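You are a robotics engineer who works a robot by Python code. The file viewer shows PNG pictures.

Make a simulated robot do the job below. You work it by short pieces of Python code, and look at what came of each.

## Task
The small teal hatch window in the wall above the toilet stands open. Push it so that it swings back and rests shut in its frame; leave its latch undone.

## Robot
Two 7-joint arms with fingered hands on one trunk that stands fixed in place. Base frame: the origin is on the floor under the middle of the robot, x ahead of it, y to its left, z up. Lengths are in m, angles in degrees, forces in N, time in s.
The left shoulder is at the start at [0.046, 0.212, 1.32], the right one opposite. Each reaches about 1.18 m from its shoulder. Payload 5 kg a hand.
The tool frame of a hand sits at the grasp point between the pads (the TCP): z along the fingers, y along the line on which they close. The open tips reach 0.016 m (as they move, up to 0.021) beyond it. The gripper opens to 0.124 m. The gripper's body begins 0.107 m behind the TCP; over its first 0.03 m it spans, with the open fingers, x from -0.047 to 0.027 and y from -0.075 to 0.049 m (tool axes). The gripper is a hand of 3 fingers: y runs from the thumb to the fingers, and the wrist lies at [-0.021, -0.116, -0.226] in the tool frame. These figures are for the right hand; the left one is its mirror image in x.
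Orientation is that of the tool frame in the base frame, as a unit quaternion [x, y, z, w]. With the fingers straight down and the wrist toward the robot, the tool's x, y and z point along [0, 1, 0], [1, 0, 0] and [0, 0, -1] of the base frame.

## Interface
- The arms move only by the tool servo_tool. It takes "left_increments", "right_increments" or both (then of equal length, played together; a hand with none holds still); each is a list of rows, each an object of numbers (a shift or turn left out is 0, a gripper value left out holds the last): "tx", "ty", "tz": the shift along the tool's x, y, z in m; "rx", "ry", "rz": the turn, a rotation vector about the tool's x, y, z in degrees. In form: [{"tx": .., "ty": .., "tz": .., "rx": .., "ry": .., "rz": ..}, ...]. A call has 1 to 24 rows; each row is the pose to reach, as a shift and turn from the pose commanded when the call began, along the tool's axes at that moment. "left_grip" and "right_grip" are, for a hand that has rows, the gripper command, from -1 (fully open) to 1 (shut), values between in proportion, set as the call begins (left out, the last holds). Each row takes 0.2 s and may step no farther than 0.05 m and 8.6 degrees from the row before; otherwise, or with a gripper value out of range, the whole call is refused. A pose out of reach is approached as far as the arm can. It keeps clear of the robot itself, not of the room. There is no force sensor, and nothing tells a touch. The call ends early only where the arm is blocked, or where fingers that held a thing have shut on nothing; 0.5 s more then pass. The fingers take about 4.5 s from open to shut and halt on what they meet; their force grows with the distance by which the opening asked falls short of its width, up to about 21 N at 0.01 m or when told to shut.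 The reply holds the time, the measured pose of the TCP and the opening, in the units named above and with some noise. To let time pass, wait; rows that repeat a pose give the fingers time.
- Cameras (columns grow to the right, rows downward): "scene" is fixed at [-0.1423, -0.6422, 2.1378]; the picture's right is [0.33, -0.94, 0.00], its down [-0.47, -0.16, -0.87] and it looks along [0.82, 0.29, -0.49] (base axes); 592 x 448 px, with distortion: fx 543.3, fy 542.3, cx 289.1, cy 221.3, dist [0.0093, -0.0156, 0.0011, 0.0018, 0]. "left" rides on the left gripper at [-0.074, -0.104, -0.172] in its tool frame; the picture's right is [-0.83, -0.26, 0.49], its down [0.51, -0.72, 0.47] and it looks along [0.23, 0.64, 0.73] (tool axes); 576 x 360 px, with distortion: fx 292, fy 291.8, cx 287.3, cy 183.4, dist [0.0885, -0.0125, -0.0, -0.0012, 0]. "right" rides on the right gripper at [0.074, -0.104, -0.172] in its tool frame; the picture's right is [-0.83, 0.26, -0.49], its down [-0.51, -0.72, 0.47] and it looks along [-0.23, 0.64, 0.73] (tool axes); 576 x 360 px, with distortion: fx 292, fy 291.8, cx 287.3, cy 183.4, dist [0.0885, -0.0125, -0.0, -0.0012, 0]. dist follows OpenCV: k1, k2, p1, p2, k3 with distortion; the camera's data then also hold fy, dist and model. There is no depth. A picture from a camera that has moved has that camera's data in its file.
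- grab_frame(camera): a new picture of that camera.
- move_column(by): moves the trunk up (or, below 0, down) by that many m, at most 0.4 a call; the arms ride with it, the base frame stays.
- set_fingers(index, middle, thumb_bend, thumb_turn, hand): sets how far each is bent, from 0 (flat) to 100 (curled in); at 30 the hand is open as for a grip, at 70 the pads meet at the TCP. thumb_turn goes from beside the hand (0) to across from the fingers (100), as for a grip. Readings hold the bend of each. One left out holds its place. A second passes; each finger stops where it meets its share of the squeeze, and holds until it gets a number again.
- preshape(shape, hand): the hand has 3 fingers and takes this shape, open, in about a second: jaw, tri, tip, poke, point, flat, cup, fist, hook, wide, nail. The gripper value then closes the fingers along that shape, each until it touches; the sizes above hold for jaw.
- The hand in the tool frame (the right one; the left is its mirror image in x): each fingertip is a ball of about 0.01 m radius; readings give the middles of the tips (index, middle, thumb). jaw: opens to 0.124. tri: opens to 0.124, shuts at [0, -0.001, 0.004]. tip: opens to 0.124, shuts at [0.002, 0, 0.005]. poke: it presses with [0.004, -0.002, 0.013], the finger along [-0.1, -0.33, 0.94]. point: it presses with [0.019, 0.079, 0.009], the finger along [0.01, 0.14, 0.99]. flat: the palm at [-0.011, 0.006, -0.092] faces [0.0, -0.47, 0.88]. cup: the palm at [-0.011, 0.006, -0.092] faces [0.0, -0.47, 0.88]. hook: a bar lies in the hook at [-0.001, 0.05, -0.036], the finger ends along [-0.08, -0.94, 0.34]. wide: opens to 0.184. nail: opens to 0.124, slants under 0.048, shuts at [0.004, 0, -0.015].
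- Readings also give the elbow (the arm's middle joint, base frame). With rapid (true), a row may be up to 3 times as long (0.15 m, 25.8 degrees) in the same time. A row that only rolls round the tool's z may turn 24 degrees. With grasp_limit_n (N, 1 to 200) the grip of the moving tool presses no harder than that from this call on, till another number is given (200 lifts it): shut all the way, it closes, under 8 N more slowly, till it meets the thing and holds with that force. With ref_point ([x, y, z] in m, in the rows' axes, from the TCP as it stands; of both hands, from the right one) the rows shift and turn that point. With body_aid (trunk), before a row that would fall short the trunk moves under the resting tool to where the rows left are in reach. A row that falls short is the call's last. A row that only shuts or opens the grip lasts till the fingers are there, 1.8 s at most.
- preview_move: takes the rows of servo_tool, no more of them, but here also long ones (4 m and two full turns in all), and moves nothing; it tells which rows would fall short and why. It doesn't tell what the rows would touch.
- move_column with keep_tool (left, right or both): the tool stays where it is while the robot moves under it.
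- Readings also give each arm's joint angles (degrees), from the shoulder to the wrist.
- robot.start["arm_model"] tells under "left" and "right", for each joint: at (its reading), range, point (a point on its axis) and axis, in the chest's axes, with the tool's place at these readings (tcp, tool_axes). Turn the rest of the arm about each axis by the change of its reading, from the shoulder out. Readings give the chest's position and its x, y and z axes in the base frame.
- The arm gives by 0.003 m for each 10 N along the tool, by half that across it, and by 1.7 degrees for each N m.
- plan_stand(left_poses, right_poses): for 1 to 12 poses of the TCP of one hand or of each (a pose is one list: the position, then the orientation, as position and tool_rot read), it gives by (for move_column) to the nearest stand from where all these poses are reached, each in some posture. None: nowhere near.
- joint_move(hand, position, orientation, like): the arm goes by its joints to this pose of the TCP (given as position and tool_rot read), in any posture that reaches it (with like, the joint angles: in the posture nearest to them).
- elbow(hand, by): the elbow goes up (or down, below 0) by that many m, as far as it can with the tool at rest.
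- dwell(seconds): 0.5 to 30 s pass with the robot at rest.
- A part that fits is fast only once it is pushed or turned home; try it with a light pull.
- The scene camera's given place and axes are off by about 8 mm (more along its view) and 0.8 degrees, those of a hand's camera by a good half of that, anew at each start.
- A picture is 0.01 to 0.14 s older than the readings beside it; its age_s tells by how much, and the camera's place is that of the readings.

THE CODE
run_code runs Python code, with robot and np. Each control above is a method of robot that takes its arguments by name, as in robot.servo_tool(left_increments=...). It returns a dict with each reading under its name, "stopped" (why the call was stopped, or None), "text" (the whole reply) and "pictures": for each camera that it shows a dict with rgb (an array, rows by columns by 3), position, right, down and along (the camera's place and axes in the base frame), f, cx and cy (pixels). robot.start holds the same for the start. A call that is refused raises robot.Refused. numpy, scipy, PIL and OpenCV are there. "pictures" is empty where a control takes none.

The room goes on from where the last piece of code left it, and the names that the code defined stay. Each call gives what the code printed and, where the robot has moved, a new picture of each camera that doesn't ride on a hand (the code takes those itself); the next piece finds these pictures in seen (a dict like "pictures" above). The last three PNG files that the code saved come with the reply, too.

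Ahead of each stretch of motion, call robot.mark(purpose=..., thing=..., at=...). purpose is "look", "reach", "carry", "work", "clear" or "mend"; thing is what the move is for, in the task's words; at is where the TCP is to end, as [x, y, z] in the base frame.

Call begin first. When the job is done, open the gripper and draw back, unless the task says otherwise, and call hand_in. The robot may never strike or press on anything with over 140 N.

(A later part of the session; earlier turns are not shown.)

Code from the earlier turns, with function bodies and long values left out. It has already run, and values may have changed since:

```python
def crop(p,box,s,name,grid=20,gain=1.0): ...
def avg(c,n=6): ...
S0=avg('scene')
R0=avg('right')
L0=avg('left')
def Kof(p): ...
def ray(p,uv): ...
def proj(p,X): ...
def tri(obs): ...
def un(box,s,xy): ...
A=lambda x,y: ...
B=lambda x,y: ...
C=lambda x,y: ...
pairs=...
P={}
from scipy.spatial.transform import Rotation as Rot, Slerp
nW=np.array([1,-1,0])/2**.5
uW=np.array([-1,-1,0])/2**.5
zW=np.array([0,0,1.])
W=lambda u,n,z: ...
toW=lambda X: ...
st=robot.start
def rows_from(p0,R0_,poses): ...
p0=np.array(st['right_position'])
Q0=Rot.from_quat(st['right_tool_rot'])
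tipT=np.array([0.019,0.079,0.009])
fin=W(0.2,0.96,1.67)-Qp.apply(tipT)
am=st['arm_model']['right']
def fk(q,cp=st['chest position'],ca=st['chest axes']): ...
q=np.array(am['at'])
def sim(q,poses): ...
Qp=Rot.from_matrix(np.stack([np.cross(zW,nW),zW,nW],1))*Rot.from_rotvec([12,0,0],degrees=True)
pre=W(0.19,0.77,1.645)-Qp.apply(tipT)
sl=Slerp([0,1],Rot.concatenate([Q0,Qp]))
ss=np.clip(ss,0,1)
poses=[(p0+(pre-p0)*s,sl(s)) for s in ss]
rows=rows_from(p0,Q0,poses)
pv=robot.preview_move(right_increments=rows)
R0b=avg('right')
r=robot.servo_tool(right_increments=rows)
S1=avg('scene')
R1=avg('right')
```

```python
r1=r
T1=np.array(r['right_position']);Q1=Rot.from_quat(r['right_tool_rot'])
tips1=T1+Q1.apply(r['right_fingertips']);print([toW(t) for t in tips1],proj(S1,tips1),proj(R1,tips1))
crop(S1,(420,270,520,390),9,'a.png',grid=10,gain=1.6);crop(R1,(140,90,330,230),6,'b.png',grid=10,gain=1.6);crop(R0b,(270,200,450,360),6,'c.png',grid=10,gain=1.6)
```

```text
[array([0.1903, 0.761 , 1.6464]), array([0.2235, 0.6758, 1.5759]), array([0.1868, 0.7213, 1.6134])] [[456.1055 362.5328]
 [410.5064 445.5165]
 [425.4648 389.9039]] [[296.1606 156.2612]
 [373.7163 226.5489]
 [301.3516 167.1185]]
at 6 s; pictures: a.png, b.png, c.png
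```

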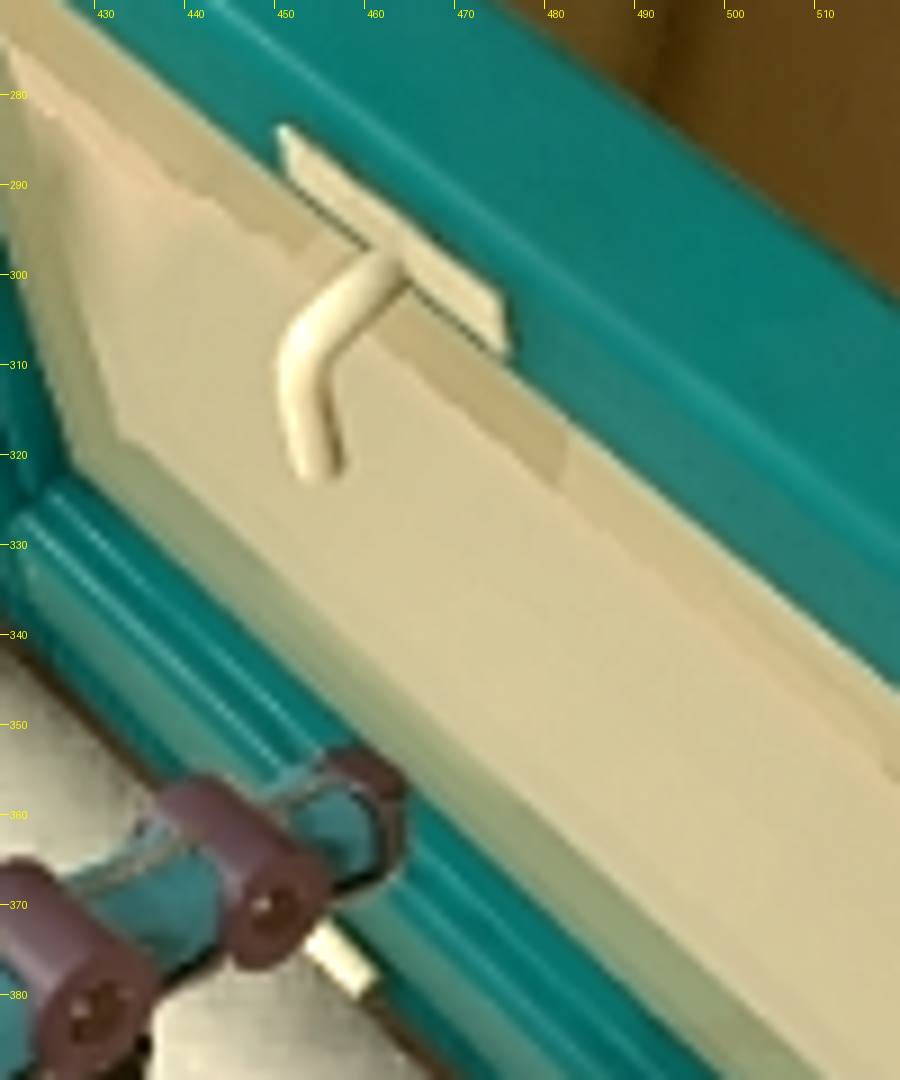

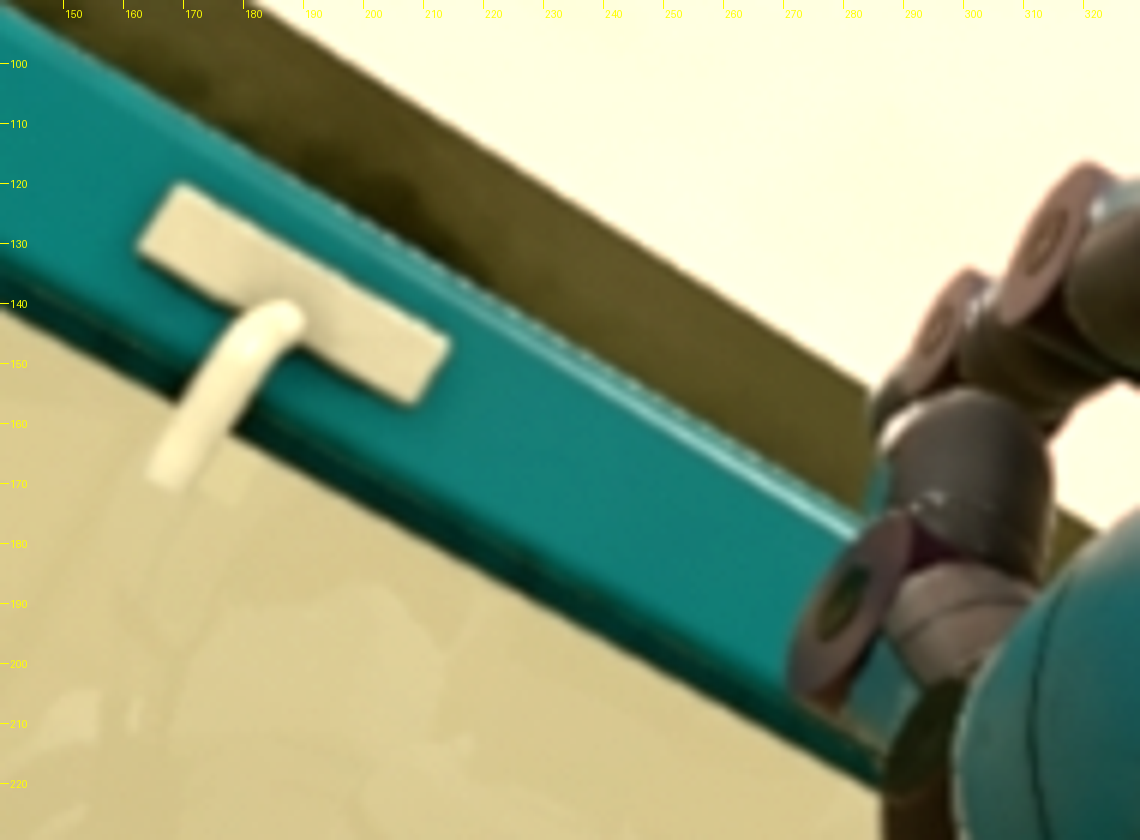

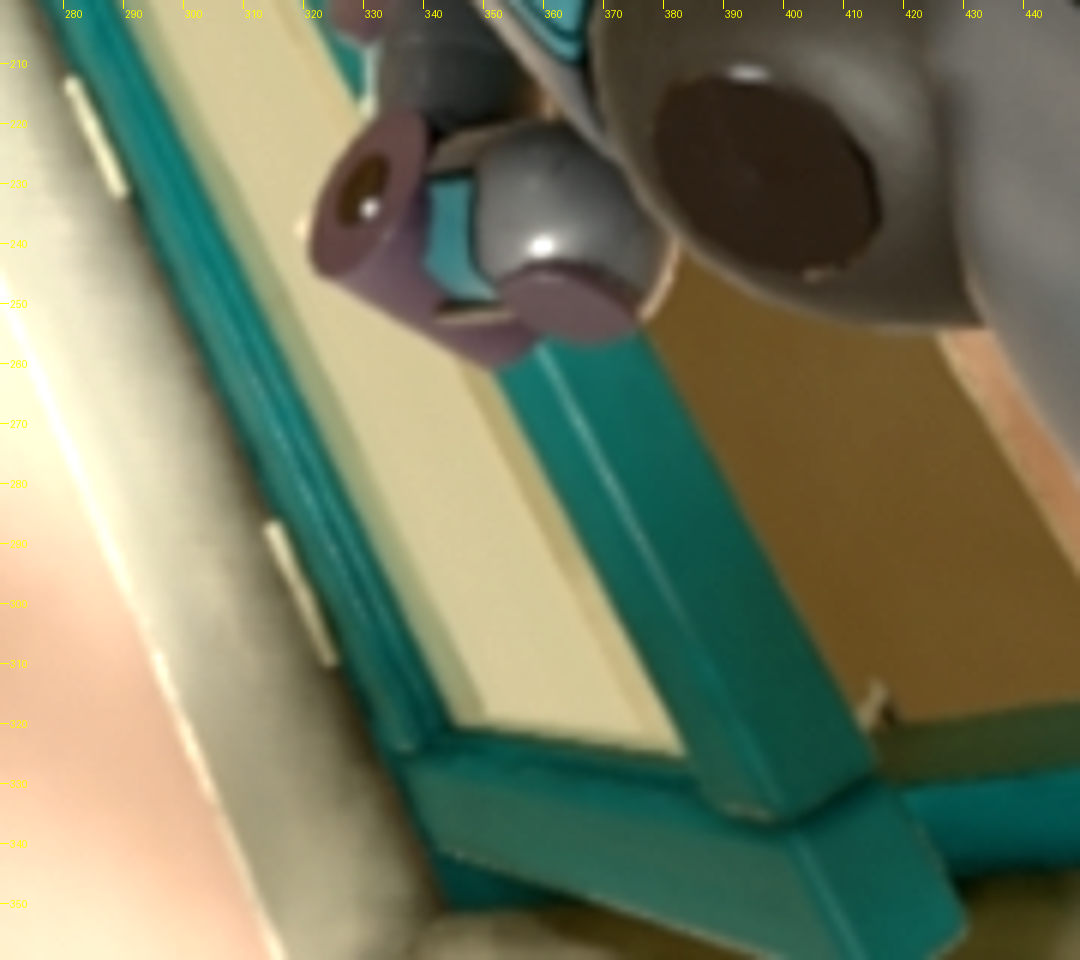

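```python
from scipy.optimize import least_squares
D=lambda x,y:un((420,270),9,(x,y)); E=lambda x,y:un((140,90),6,(x,y)); F=lambda x,y:un((270,200),6,(x,y)); H=lambda x,y:un((0,0),2,(x,y))
obs={k:[('S',a),('R0',b)] for k,(a,b) in pairs.items() if k in('revTL','revBL','sillL','h1a','h1b','jointLfront','jointLback','jointRfront','glassBL','sillback','jointRlow')}
obs['plTL']=[('S',D(279,126)),('R1',E(179,182))]
obs['plTR']=[('S',D(500,293)),('R1',E(454,343))]
obs['plBR']=[('S',D(508,357)),('R1',E(413,408))]
obs['plBL']=[('S',D(290,182)),('R1',E(135,248))]
obs['hend']=[('S',D(322,472)),('R1',E(164,480))]
obs['h2a']=[('S',A(665,1180)),('R0',F(272,523))]
obs['valve']=[('S',H(680,336)),('R0',B(353,46))]
obs['bottle']=[('S',H(379,645)),('R0',H(168,182))]
obs['knob']=[('S',H(619,419)),('R0',B(75,163))]
obs['cup']=[('S',H(306,646)),('R0',H(85,157))]
def adj(p,dx,frame=None):
    q=dict(p);t=dx[:3];w=dx[3:]
    if frame is not None: t=frame.apply(t);w=frame.apply(w)
    Rr=Rot.from_rotvec(w);q['position']=p['position']+t
    for k in('right','down','along'):q[k]=Rr.apply(p[k])
    return q
keys=list(obs)
def cams(x): return {'S':adj(S0,x[:6]),'R0':adj(R0,x[6:12],Q0),'R1':adj(R1,x[6:12],Q1)}
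c0=cams(np.zeros(12))
x0=np.r_[np.zeros(12),np.concatenate([tri([(c0[c],uv) for c,uv in obs[k]])[0] for k in keys])]
Lt=np.array(st['left_position'])+Rot.from_quat(st['left_tool_rot']).apply(st['left_fingertips'])
Rt=p0+Q0.apply(st['right_fingertips'])
def res(x):
    c=cams(x);X=dict(zip(keys,x[12:].reshape(-1,3)));o=[]
    for k in keys:
        for cn,uv in obs[k]: o+=list((proj(c[cn],X[k])[0]-uv)/0.7)
    o+=list(x[:3]/.007)+list(x[3:6]/np.radians(.6))+list(x[6:9]/.004)+list(x[9:12]/np.radians(.35))
    o+=list((proj(c['S'],tips1[0])[0]-D(338,828))/1.5)
    o+=list((proj(c['S'],Lt[2])[0]-H(51,276))/1.5)
    o+=list((proj(c['S'],Lt[1])[0]-H(163,218))/1.5)
    o+=list((proj(c['R0'],Rt[1])[0]-B(622,755))/2)
    o+=list((X['revTL']-X['revBL'])[:2]/.002)+[(X['h1a'][2]-X['h2a'][2])/.002,(X['jointLfront'][2]-X['jointRfront'][2])/.002]
    return np.array(o)
sol=least_squares(res,x0,loss='soft_l1',x_scale=.01);xs=sol.x
print(xs[:12],sol.cost)
X=dict(zip(keys,xs[12:].reshape(-1,3)))
for k in keys:print(k,toW(X[k]))
print(res(xs).round(1))
```

```text
[ 0.0017 -0.0022 -0.0021  0.0005  0.0036  0.0057  0.0006  0.0018  0.0002
 -0.0058  0.0028  0.0067] 6.1286081832805
revTL [-0.1638  0.9096  1.7419]
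revBL [-0.1634  0.9097  1.3411]
sillL [-0.1647  0.8976  1.3422]
sillback [-0.1624  0.984   1.3428]
h1a [-0.037   0.9635  1.3683]
h1b [0.0243 0.9637 1.3684]
jointLfront [-0.0958  0.8521  1.6669]
jointLback [-0.0908  0.8756  1.6829]
jointRfront [0.2845 0.8505 1.667 ]
glassBL [-0.0903  0.9697  1.4185]
jointRlow [0.2833 0.8626 1.6366]
plTL [0.0736 0.8447 1.661 ]
plTR [0.1249 0.8454 1.6621]
plBR [0.1249 0.8495 1.6485]
plBL [0.0735 0.8493 1.6481]
hend [0.0997 0.8405 1.6106]
h2a [0.1825 0.9637 1.368 ]
valve [-0.1923  0.8077  1.7452]
bottle [-0.808   0.6445  0.9849]
knob [-0.2328  0.7701  1.6515]
cup [-0.8482  0.537   0.9915]
[-0.2  0.1  0.3  0.1  0.2 -0.  -0.4 -0.2 -0.3  0.2  0.5 -0.1  0.4 -0.4
 -1.   0.3  0.1  0.1 -0.1 -0.2 -0.2  0.2  0.5 -0.2 -0.1  0.   0.1  0.
  0.1 -0.1 -0.1  0.1  0.1 -0.1 -0.2  0.1  0.3 -0.2 -0.5  0.2 -0.3  0.3
  0.6 -0.3 -0.1 -0.1  0.1  0.1  0.6  0.7 -0.3 -0.7  0.3  0.4 -0.2 -0.4
 -0.2 -0.2  0.1  0.2 -0.5 -0.6  0.2  0.4  0.2 -0.4 -0.5  0.4 -0.1  0.2
  0.2 -0.1 -0.2  0.   0.2  0.  -0.4  0.3  0.5 -0.2 -0.1 -0.   0.1  0.
  0.2 -0.3 -0.3  0.   0.3  0.5  0.2  0.4  0.  -1.   0.5  1.1  0.3 -0.7
  0.5 -0.5  0.  -0.  -0.9  0.7  0.1  0.2  0.1 -0.1]
at 6 s; pictures: none, as the robot has not moved
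```

```python
c=cams(xs)
def hit(p,uv,nrm,val):
    o,d=ray(p,uv);return o+d*(val-o@nrm)/(d@nrm)
for uv in [A(272,150),A(258,260)]: print('stop/reveal edge',toW(hit(c['S'],uv,uW,-0.1636)))
print('sash TL front/back',toW(hit(c['S'],A(74,262),uW,-0.135)),toW(hit(c['S'],A(126,229),uW,-0.135)))
for uv in [E(300,162),E(700,432),E(300,445),E(700,660)]: print('rail edges',toW(hit(c['R1'],uv,nW*np.cos(.375)+zW*np.sin(.375),.850*np.cos(.375)+1.656*np.sin(.375))))
hn,hz,Rad=0.9636,1.368,0.308
def tip_at(a):
    a=np.radians(a);return W(0.19,hn-Rad*np.sin(a)-0.01*np.cos(a),hz+Rad*np.cos(a)-0.01*np.sin(a))
tipC=np.array(r1['right_fingertips'][0])
tcp_at=lambda a:tip_at(a)-Qp.apply(tipC)
print(toW(tip_at(21.5)),toW(tip_at(0)))
cur=pre.copy()
appr=[cur+(tcp_at(22.5)-cur)*s for s in (0.15,0.38,0.62,0.83,1.0)]
angs=[21,19.5,18,16.3,14.6,12.9,11.2,9.5,7.9,6.4,5,3.8,2.7,1.8,1.0,0.4]
path=appr+[tcp_at(a) for a in angs]
rows=rows_from(cur,Qp,[(p,Qp) for p in path])
print(robot.preview_move(right_increments=rows)['text'])
```

```text
stop/reveal edge [-0.1636  0.9846  1.6827]
stop/reveal edge [-0.1636  0.9854  1.6232]
sash TL front/back [-0.135   0.857   1.6675] [-0.135   0.8833  1.6779]
rail edges [0.0874 0.8423 1.6755]
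rail edges [0.1716 0.8439 1.6714]
rail edges [0.112  0.8582 1.6351]
rail edges [0.1933 0.8577 1.6365]
[0.19   0.8414 1.6509] [0.19   0.9536 1.676 ]
every row is in reach
right fingertips at the last pose, as now bent (base frame): [[0.538, -0.807, 1.677], [0.454, -0.77, 1.607], [0.512, -0.776, 1.644]]
at 6 s; pictures: scene
```

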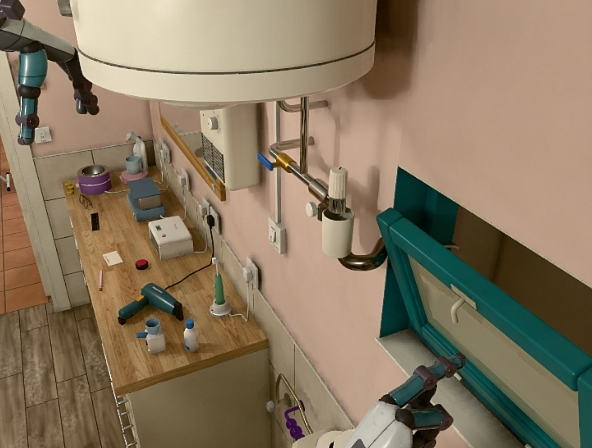

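```python
robot.mark(purpose='work',thing='teal hatch window',at=[float(v) for v in path[-1]])
r=robot.servo_tool(right_increments=rows);print(r['text']);cur=path[-1].copy()
def state(r):
    T=np.array(r['right_position']);Q=Rot.from_quat(r['right_tool_rot']);print('tip',toW(T+Q.apply(r['right_fingertips'][0])),'tcp err',toW(T-cur));return T,Q
T2,Q2=state(r)
S2=avg('scene');R2=avg('right')
crop(S2,(360,150,592,448),4,'a.png',gain=1.6);crop(R2,(0,0,576,360),2,'b.png',grid=40,gain=1.2);crop(R2,(160,40,350,180),6,'c.png',grid=10,gain=1.5)
```

```text
t: 10.4
left_position: [0.5071, -0.0271, 1.8516]
left_tool_rot: [0.709, 0.705, -0.001, 0.002]
left_opening: 0.1237
left_shape: jaw
left_bend: [30.0, 30.0, 30.0, 97.0]
left_fingertips: [[-0.0091, 0.0712, 0.0043], [0.0153, 0.071, 0.0046], [-0.0004, -0.072, 0.0014]]
left_joint angles: [169.3, 9.7, -79.4, 51.8, 100.7, -115.2, 46.7]
left_elbow: [0.2727, 0.2586, 1.7418]
right_position: [0.512, -0.8066, 1.6029]
right_tool_rot: [0.714, 0.298, 0.243, 0.585]
right_opening: 0.0
right_shape: point
right_bend: [27.0, 100.0, 100.0, 87.0]
right_fingertips: [[0.0195, 0.0788, -0.0001], [-0.0139, -0.0083, -0.0686], [0.0225, 0.038, -0.0317]]
right_joint angles: [55.5, 49.2, 39.7, 114.1, 13.9, -56.1, 2.8]
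right_elbow: [0.2465, -0.59, 1.1005]
right joints allow a turn about the tool's z of: [260.0, -260.0]
trunk travel left (down, up): [-0.506, 0.058]
chest position: [0.0264, -0.0003, 1.3257]
chest axes: [[0.9484, -0.0002, -0.317], [0.0, 1.0, -0.0006], [0.317, 0.0005, 0.9484]]
tip [0.1886 0.9478 1.6801] tcp err [-0.0004 -0.0024  0.0037]
at 10 s; pictures: scene, a.png, b.png, c.png
```

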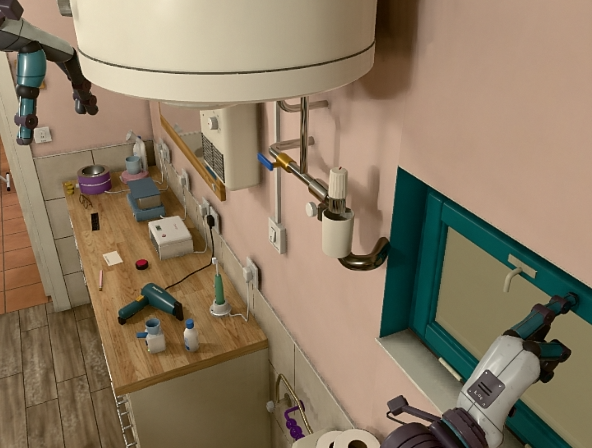

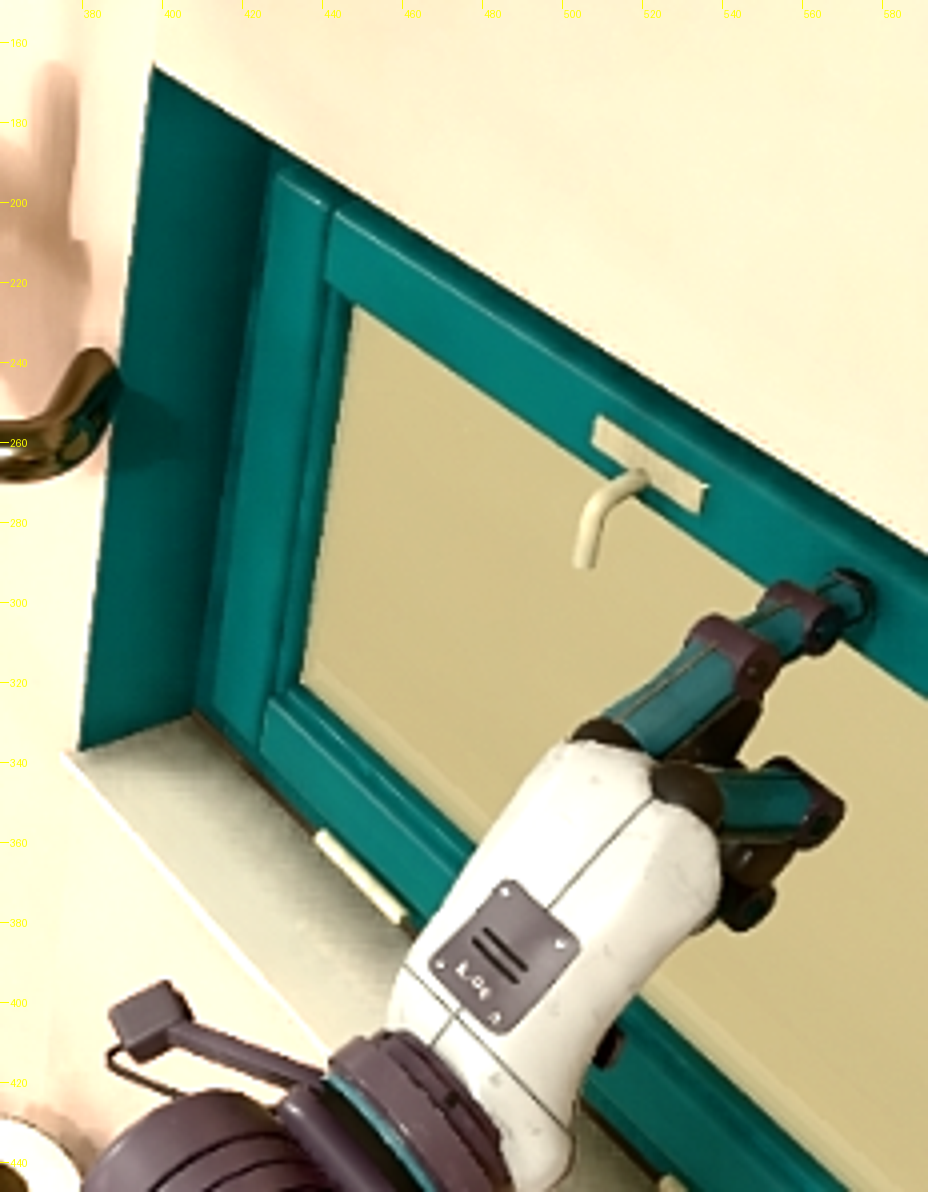

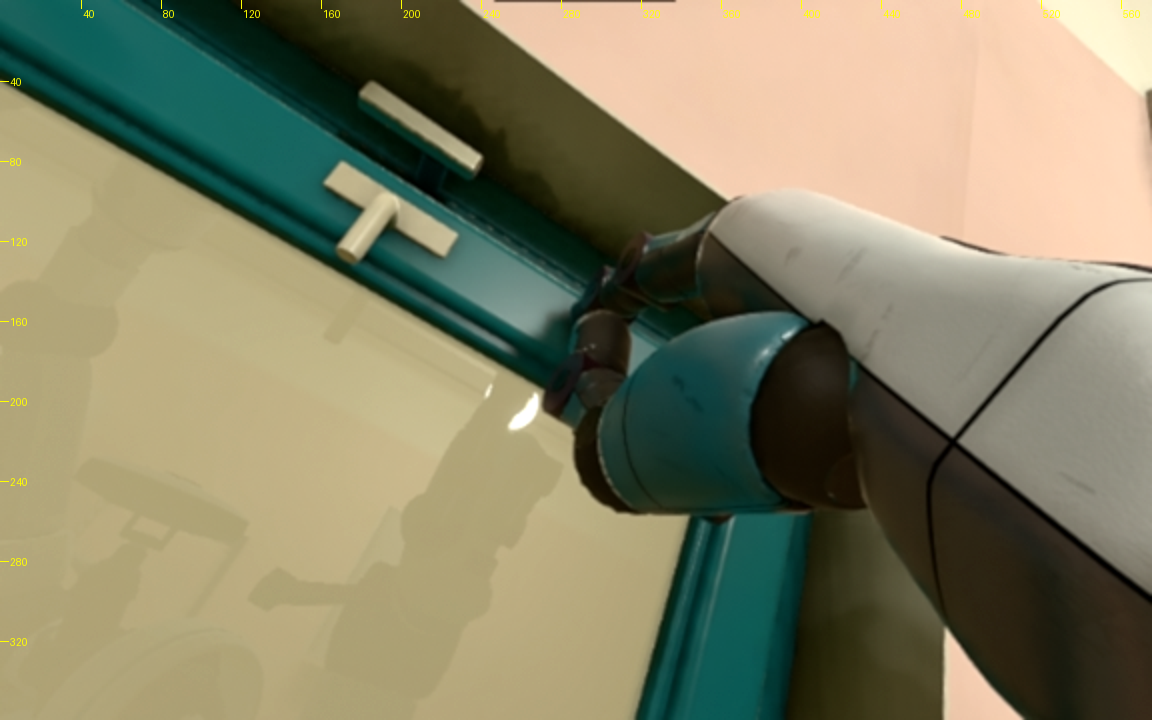

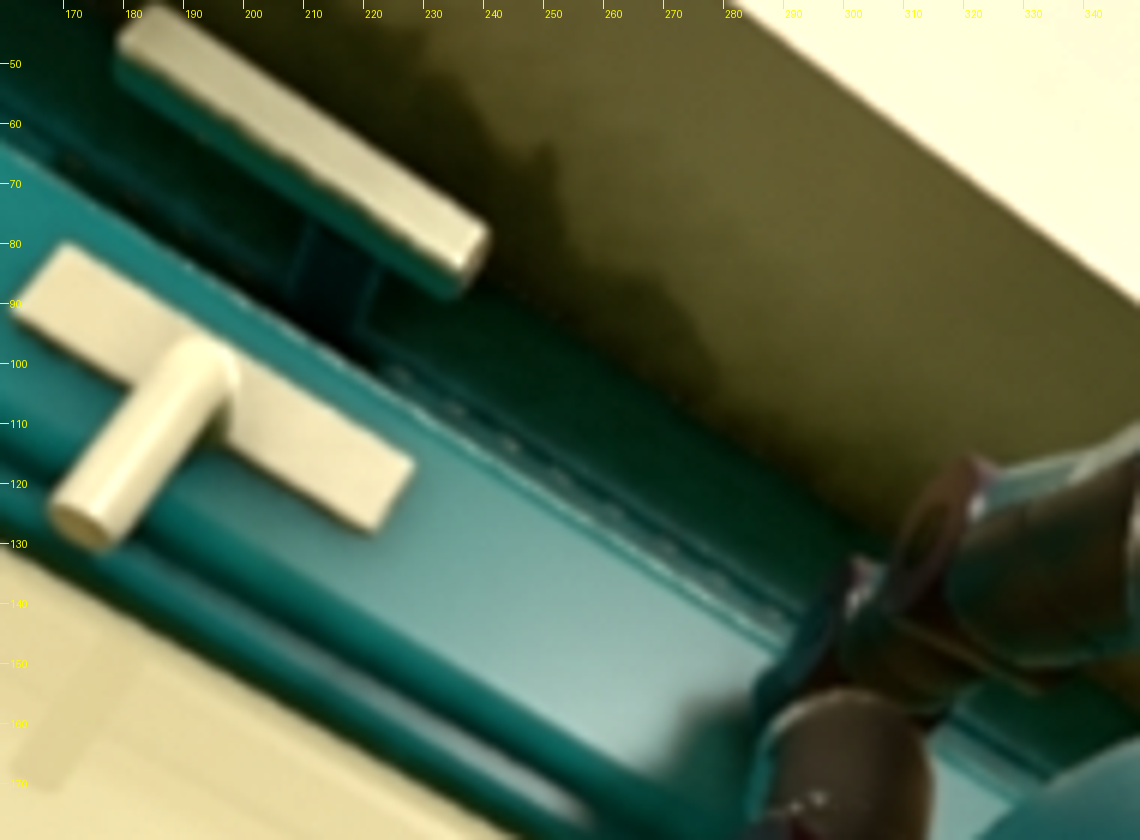

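```python
cS=c['S']
def edge_pts(p,a,b,n=25,w=4):
    g=p['rgb'].astype(np.float32)[:,:,0];a=np.array(a);b=np.array(b);d=(b-a)/np.linalg.norm(b-a);nn=np.array([-d[1],d[0]]);out=[]
    from scipy.ndimage import map_coordinates
    ts=np.linspace(-w,w,81)
    for s in np.linspace(.08,.92,n):
        m=a+(b-a)*s;pp=m+ts[:,None]*nn;v=map_coordinates(g,[pp[:,1],pp[:,0]],order=1);gr=np.abs(np.gradient(v))**2
        out.append(m+nn*(gr@ts)/gr.sum())
    return np.array(out)
def tilt(p,a,b,u):
    pts=np.array([toW(hit(cS,uv,uW,u)) for uv in edge_pts(p,a,b)]);k=np.polyfit(pts[:,2],pts[:,1],1)
    return -np.degrees(np.arctan(k[0])),np.polyval(k,1.65),np.std(pts[:,1]-np.polyval(k,pts[:,2]))
print('sash open',tilt(S1,A(190,415),A(274,688),-0.0903))
print('sash now',tilt(S2,A(354,306),A(301,683),-0.0903))
print('reveal',tilt(S2,A(152,62),A(124,340),-0.1636),tilt(S2,A(110,460),A(79,750),-0.1636))
G=lambda x,y:un((160,40),6,(x,y));cR2=adj(R2,xs[6:12],Q2)
for a,b in [(A(598,414),G(66,241)),(A(707,486),G(417,461)),(A(700,515),G(373,535))]:
    Xx,e=tri([(cS,a),(cR2,b)]);print(toW(Xx),e)
```

```text
sash open (np.float64(21.87400588498577), np.float64(0.8756491730078863), np.float64(0.00044904525931918344))
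sash now (np.float64(1.4342215559435585), np.float64(0.9804509747003414), np.float64(0.0003985467317322676))
reveal (np.float64(-0.17461142445197772), np.float64(0.9092474351073385), np.float64(0.0003035573225861493)) (np.float64(-0.09848934131181387), np.float64(0.9092527487983846), np.float64(0.0002821780586278227))
[0.0732 0.953  1.6831] [0.0004, 0.0004]
[0.1247 0.953  1.6831] [0.0003, 0.0003]
[0.1248 0.954  1.6697] [0.0, 0.0]
at 10 s; pictures: none, as the robot has not moved
```

```python
path=[cur+nW*d for d in (0.003,0.006,0.0085,0.0105,0.012)]
robot.mark(purpose='work',thing='teal hatch window',at=[float(v) for v in path[-1]])
r=robot.servo_tool(right_increments=rows_from(cur,Qp,[(p,Qp) for p in path]));print(r['text']);cur=path[-1].copy()
T3,Q3=state(r)
S3=avg('scene');R3=avg('right')
print('sash now',tilt(S3,A(361,305),A(302,683),-0.0903))
crop(S3,(360,150,592,448),4,'a.png',gain=1.6);crop(R3,(0,0,576,360),2,'b.png',grid=40,gain=1.2);crop(R3,(160,40,350,180),6,'c.png',grid=10,gain=1.5)
```

```text
t: 11.7
left_position: [0.5071, -0.0269, 1.8512]
left_tool_rot: [0.709, 0.705, -0.001, 0.003]
left_opening: 0.1237
left_shape: jaw
left_bend: [30.0, 30.0, 30.0, 97.0]
left_fingertips: [[-0.0091, 0.0712, 0.0043], [0.0153, 0.071, 0.0046], [-0.0004, -0.072, 0.0014]]
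left_joint angles: [169.3, 9.7, -79.4, 51.8, 100.7, -115.2, 46.7]
left_elbow: [0.2727, 0.2586, 1.7418]
right_position: [0.5167, -0.8129, 1.6031]
right_tool_rot: [0.711, 0.298, 0.245, 0.588]
right_opening: 0.1192
right_shape: point
right_bend: [29.0, 100.0, 100.0, 87.0]
right_fingertips: [[0.0194, 0.077, -0.0006], [-0.0139, -0.0083, -0.0686], [0.0225, 0.038, -0.0317]]
right_joint angles: [55.8, 49.2, 39.3, 112.7, 13.9, -54.3, 2.6]
right_elbow: [0.247, -0.5903, 1.1034]
right joints allow a turn about the tool's z of: [260.0, -260.0]
trunk travel left (down, up): [-0.506, 0.058]
chest position: [0.0255, 0.0016, 1.3272]
chest axes: [[0.9486, -0.0003, -0.3165], [0.0, 1.0, -0.001], [0.3165, 0.0009, 0.9486]]
tip [0.1898 0.954  1.6788] tcp err [ 0.0007 -0.0067  0.0039]
sash now (np.float64(-0.1585145179192534), np.float64(0.9882200662811901), np.float64(0.00032612844855987145))
at 12 s; pictures: scene, a.png, b.png, c.png
```

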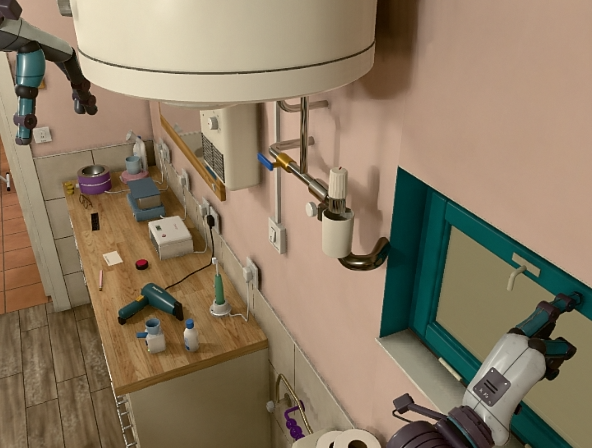

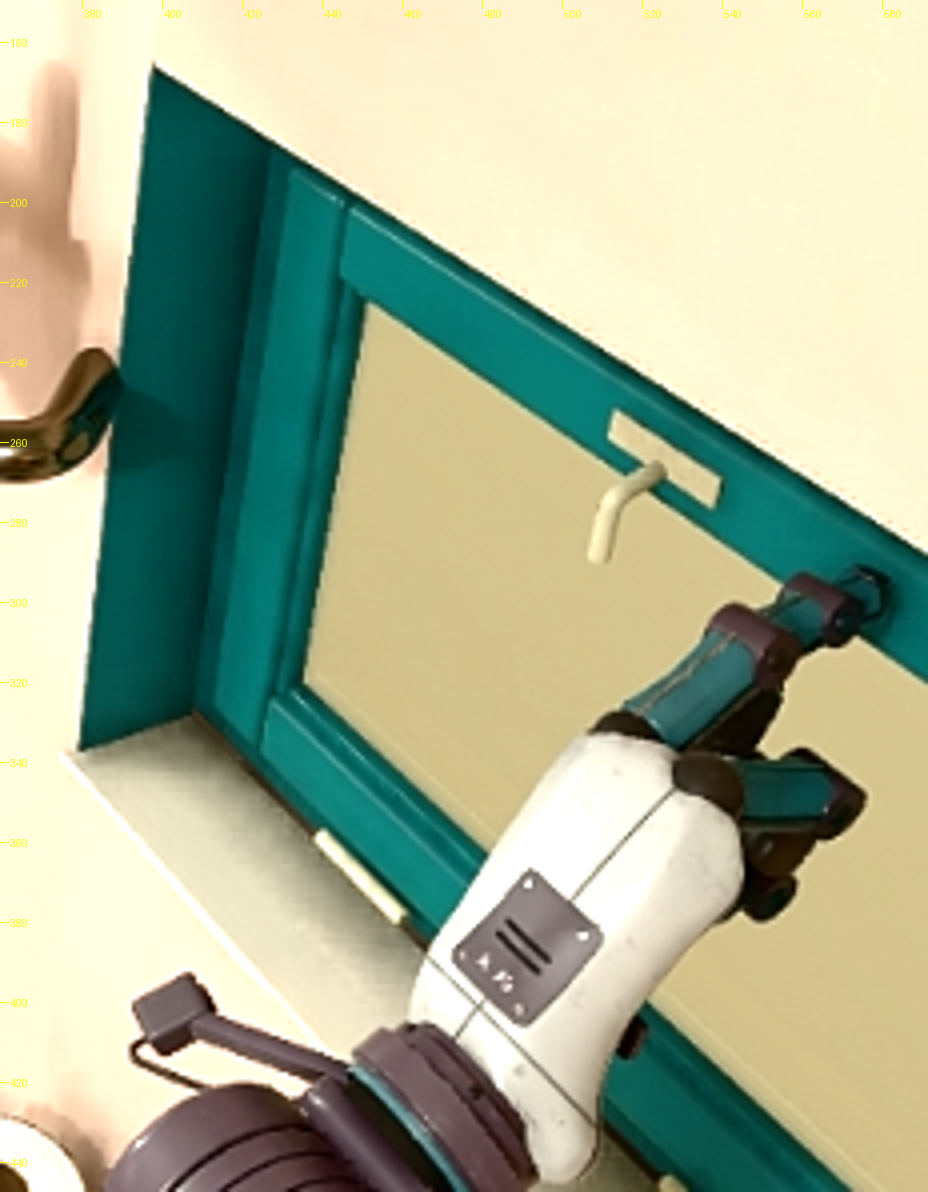

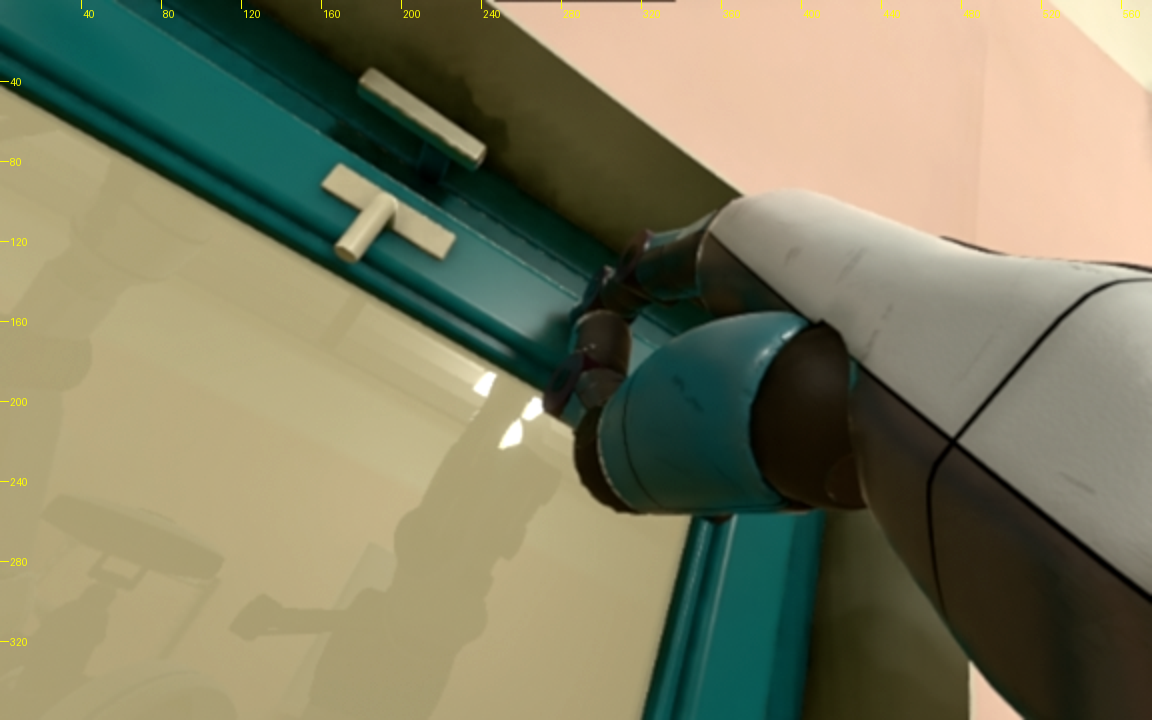

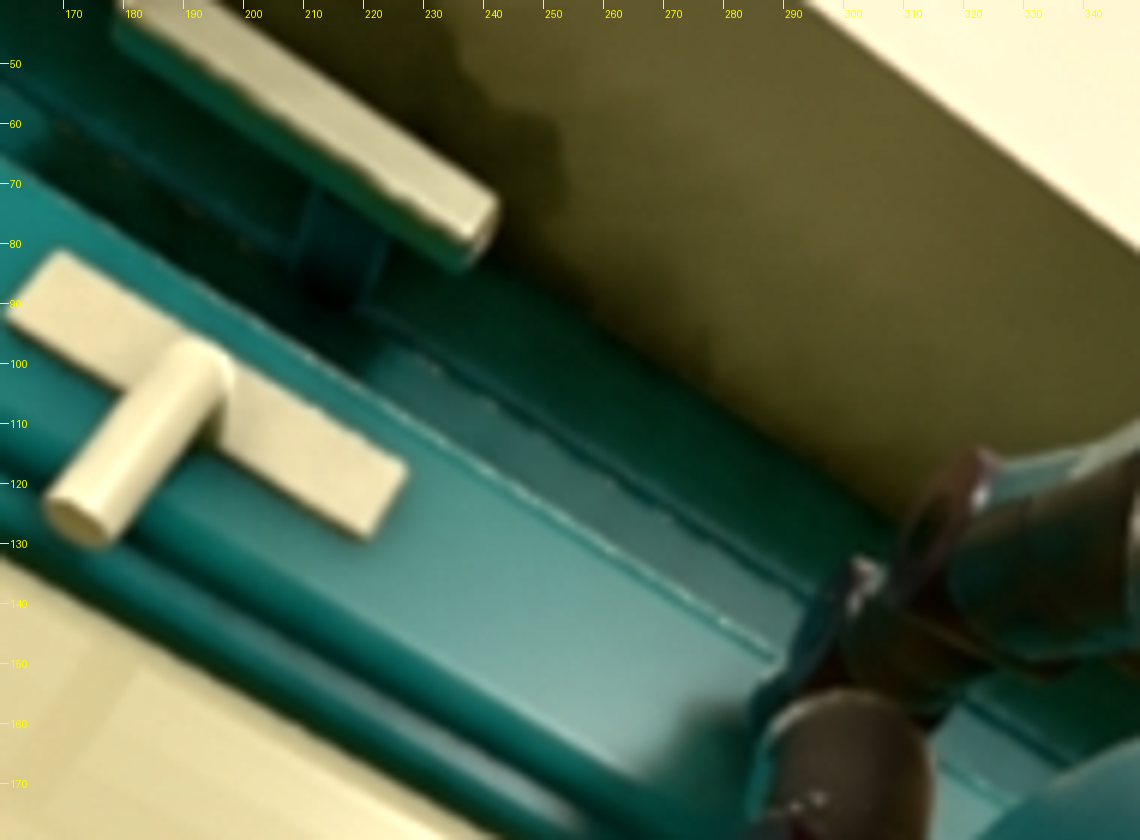

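```python
end=cur-nW*0.19
ss=np.linspace(0,1,11)[1:];ss=3*ss**2-2*ss**3
path=[cur+(end-cur)*s for s in ss]
rows=rows_from(cur,Qp,[(p,Qp) for p in path])
pv=robot.preview_move(right_increments=rows);assert 'every row is in reach' in pv['text'],pv['text']
robot.mark(purpose='clear',thing='teal hatch window',at=[float(v) for v in end])
r=robot.servo_tool(right_increments=rows,right_grip=-1);print(r['text']);cur=end.copy()
T4,Q4=state(r)
S4=avg('scene');R4=avg('right')
print('sash now',tilt(S4,A(366,302),A(304,683),-0.0903))
crop(S4,(360,150,592,448),4,'a.png',gain=1.6);crop(R4,(0,0,576,360),2,'b.png',grid=40,gain=1.2);L4=avg('left');crop(L4,(0,0,576,360),2,'c.png',grid=40)
```

```text
t: 14.2
left_position: [0.5093, -0.03, 1.8511]
left_tool_rot: [0.709, 0.705, -0.001, 0.002]
left_opening: 0.1237
left_shape: jaw
left_bend: [30.0, 30.0, 30.0, 97.0]
left_fingertips: [[-0.0091, 0.0712, 0.0043], [0.0153, 0.071, 0.0046], [-0.0004, -0.072, 0.0014]]
left_joint angles: [169.3, 9.7, -79.4, 51.8, 100.7, -115.2, 46.7]
left_elbow: [0.2727, 0.2586, 1.7418]
right_position: [0.3866, -0.6835, 1.5996]
right_tool_rot: [0.718, 0.3, 0.241, 0.58]
right_opening: 0.1192
right_shape: point
right_bend: [28.0, 100.0, 100.0, 87.0]
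right_fingertips: [[0.0181, 0.0775, 0.0006], [-0.0139, -0.0083, -0.0686], [0.0225, 0.038, -0.0317]]
right_joint angles: [53.2, 50.0, 47.6, 136.5, 17.9, -78.8, 5.0]
right_elbow: [0.2294, -0.5953, 1.098]
right joints allow a turn about the tool's z of: [270.0, -150.0]
trunk travel left (down, up): [-0.506, 0.058]
chest position: [0.0268, 0.0002, 1.3266]
chest axes: [[0.9482, 0.0, -0.3176], [0.0, 1.0, 0.0001], [0.3176, -0.0001, 0.9482]]
tip [0.1916 0.7735 1.6752] tcp err [ 0.0012 -0.0002  0.0004]
sash now (np.float64(-0.1657304374401347), np.float64(0.9882720432244116), np.float64(0.000324650400668384))
at 14 s; pictures: scene, a.png, b.png, c.png
```

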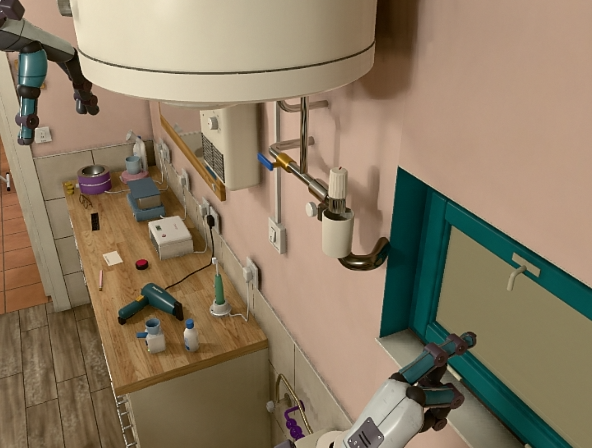

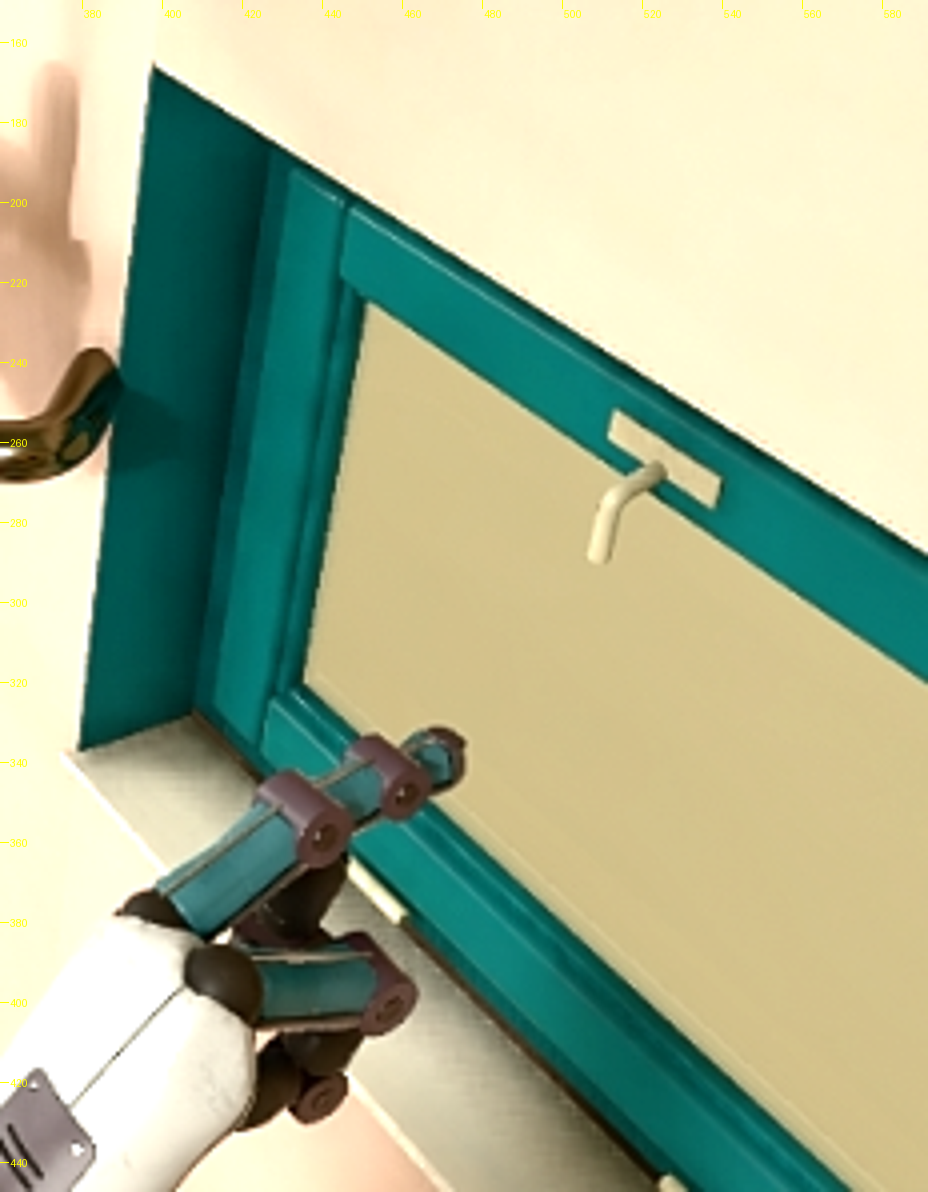

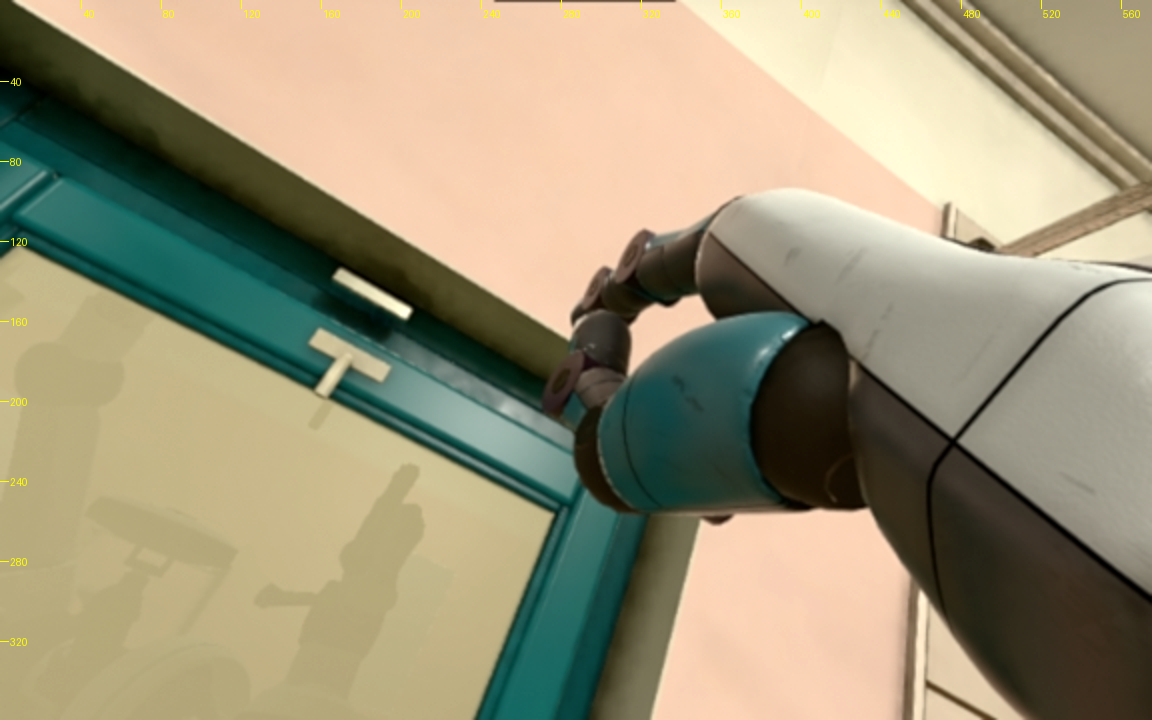

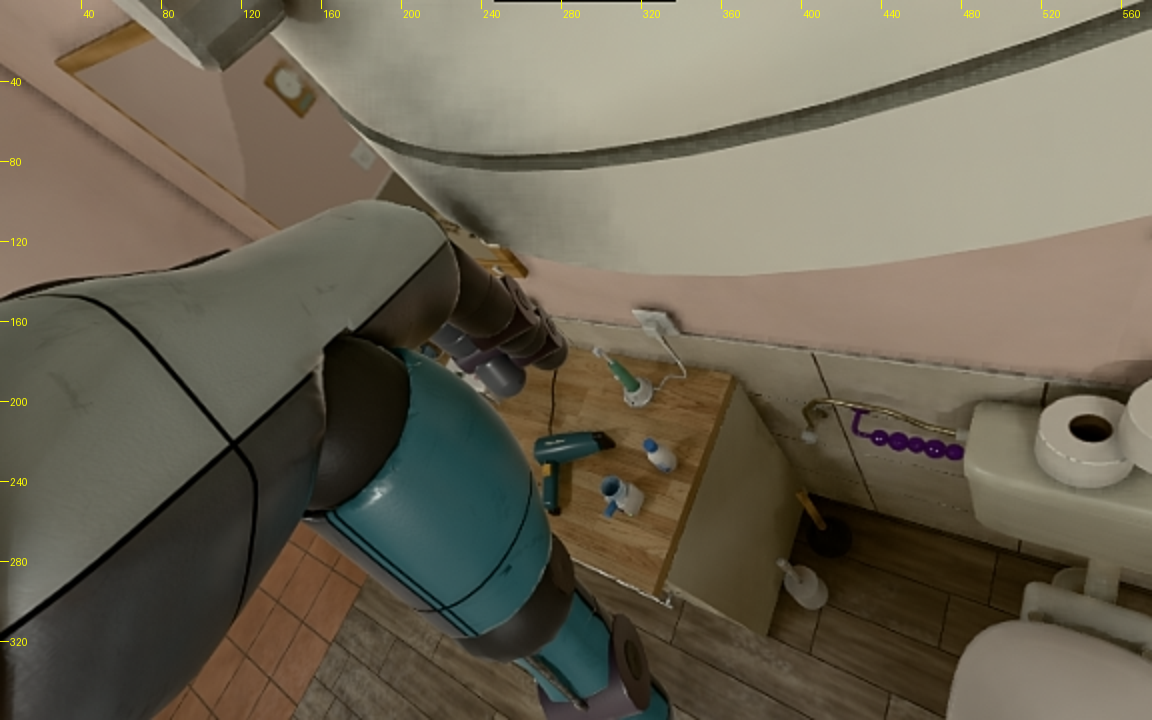

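Request:
hand_in()

```text
Handed in.
```

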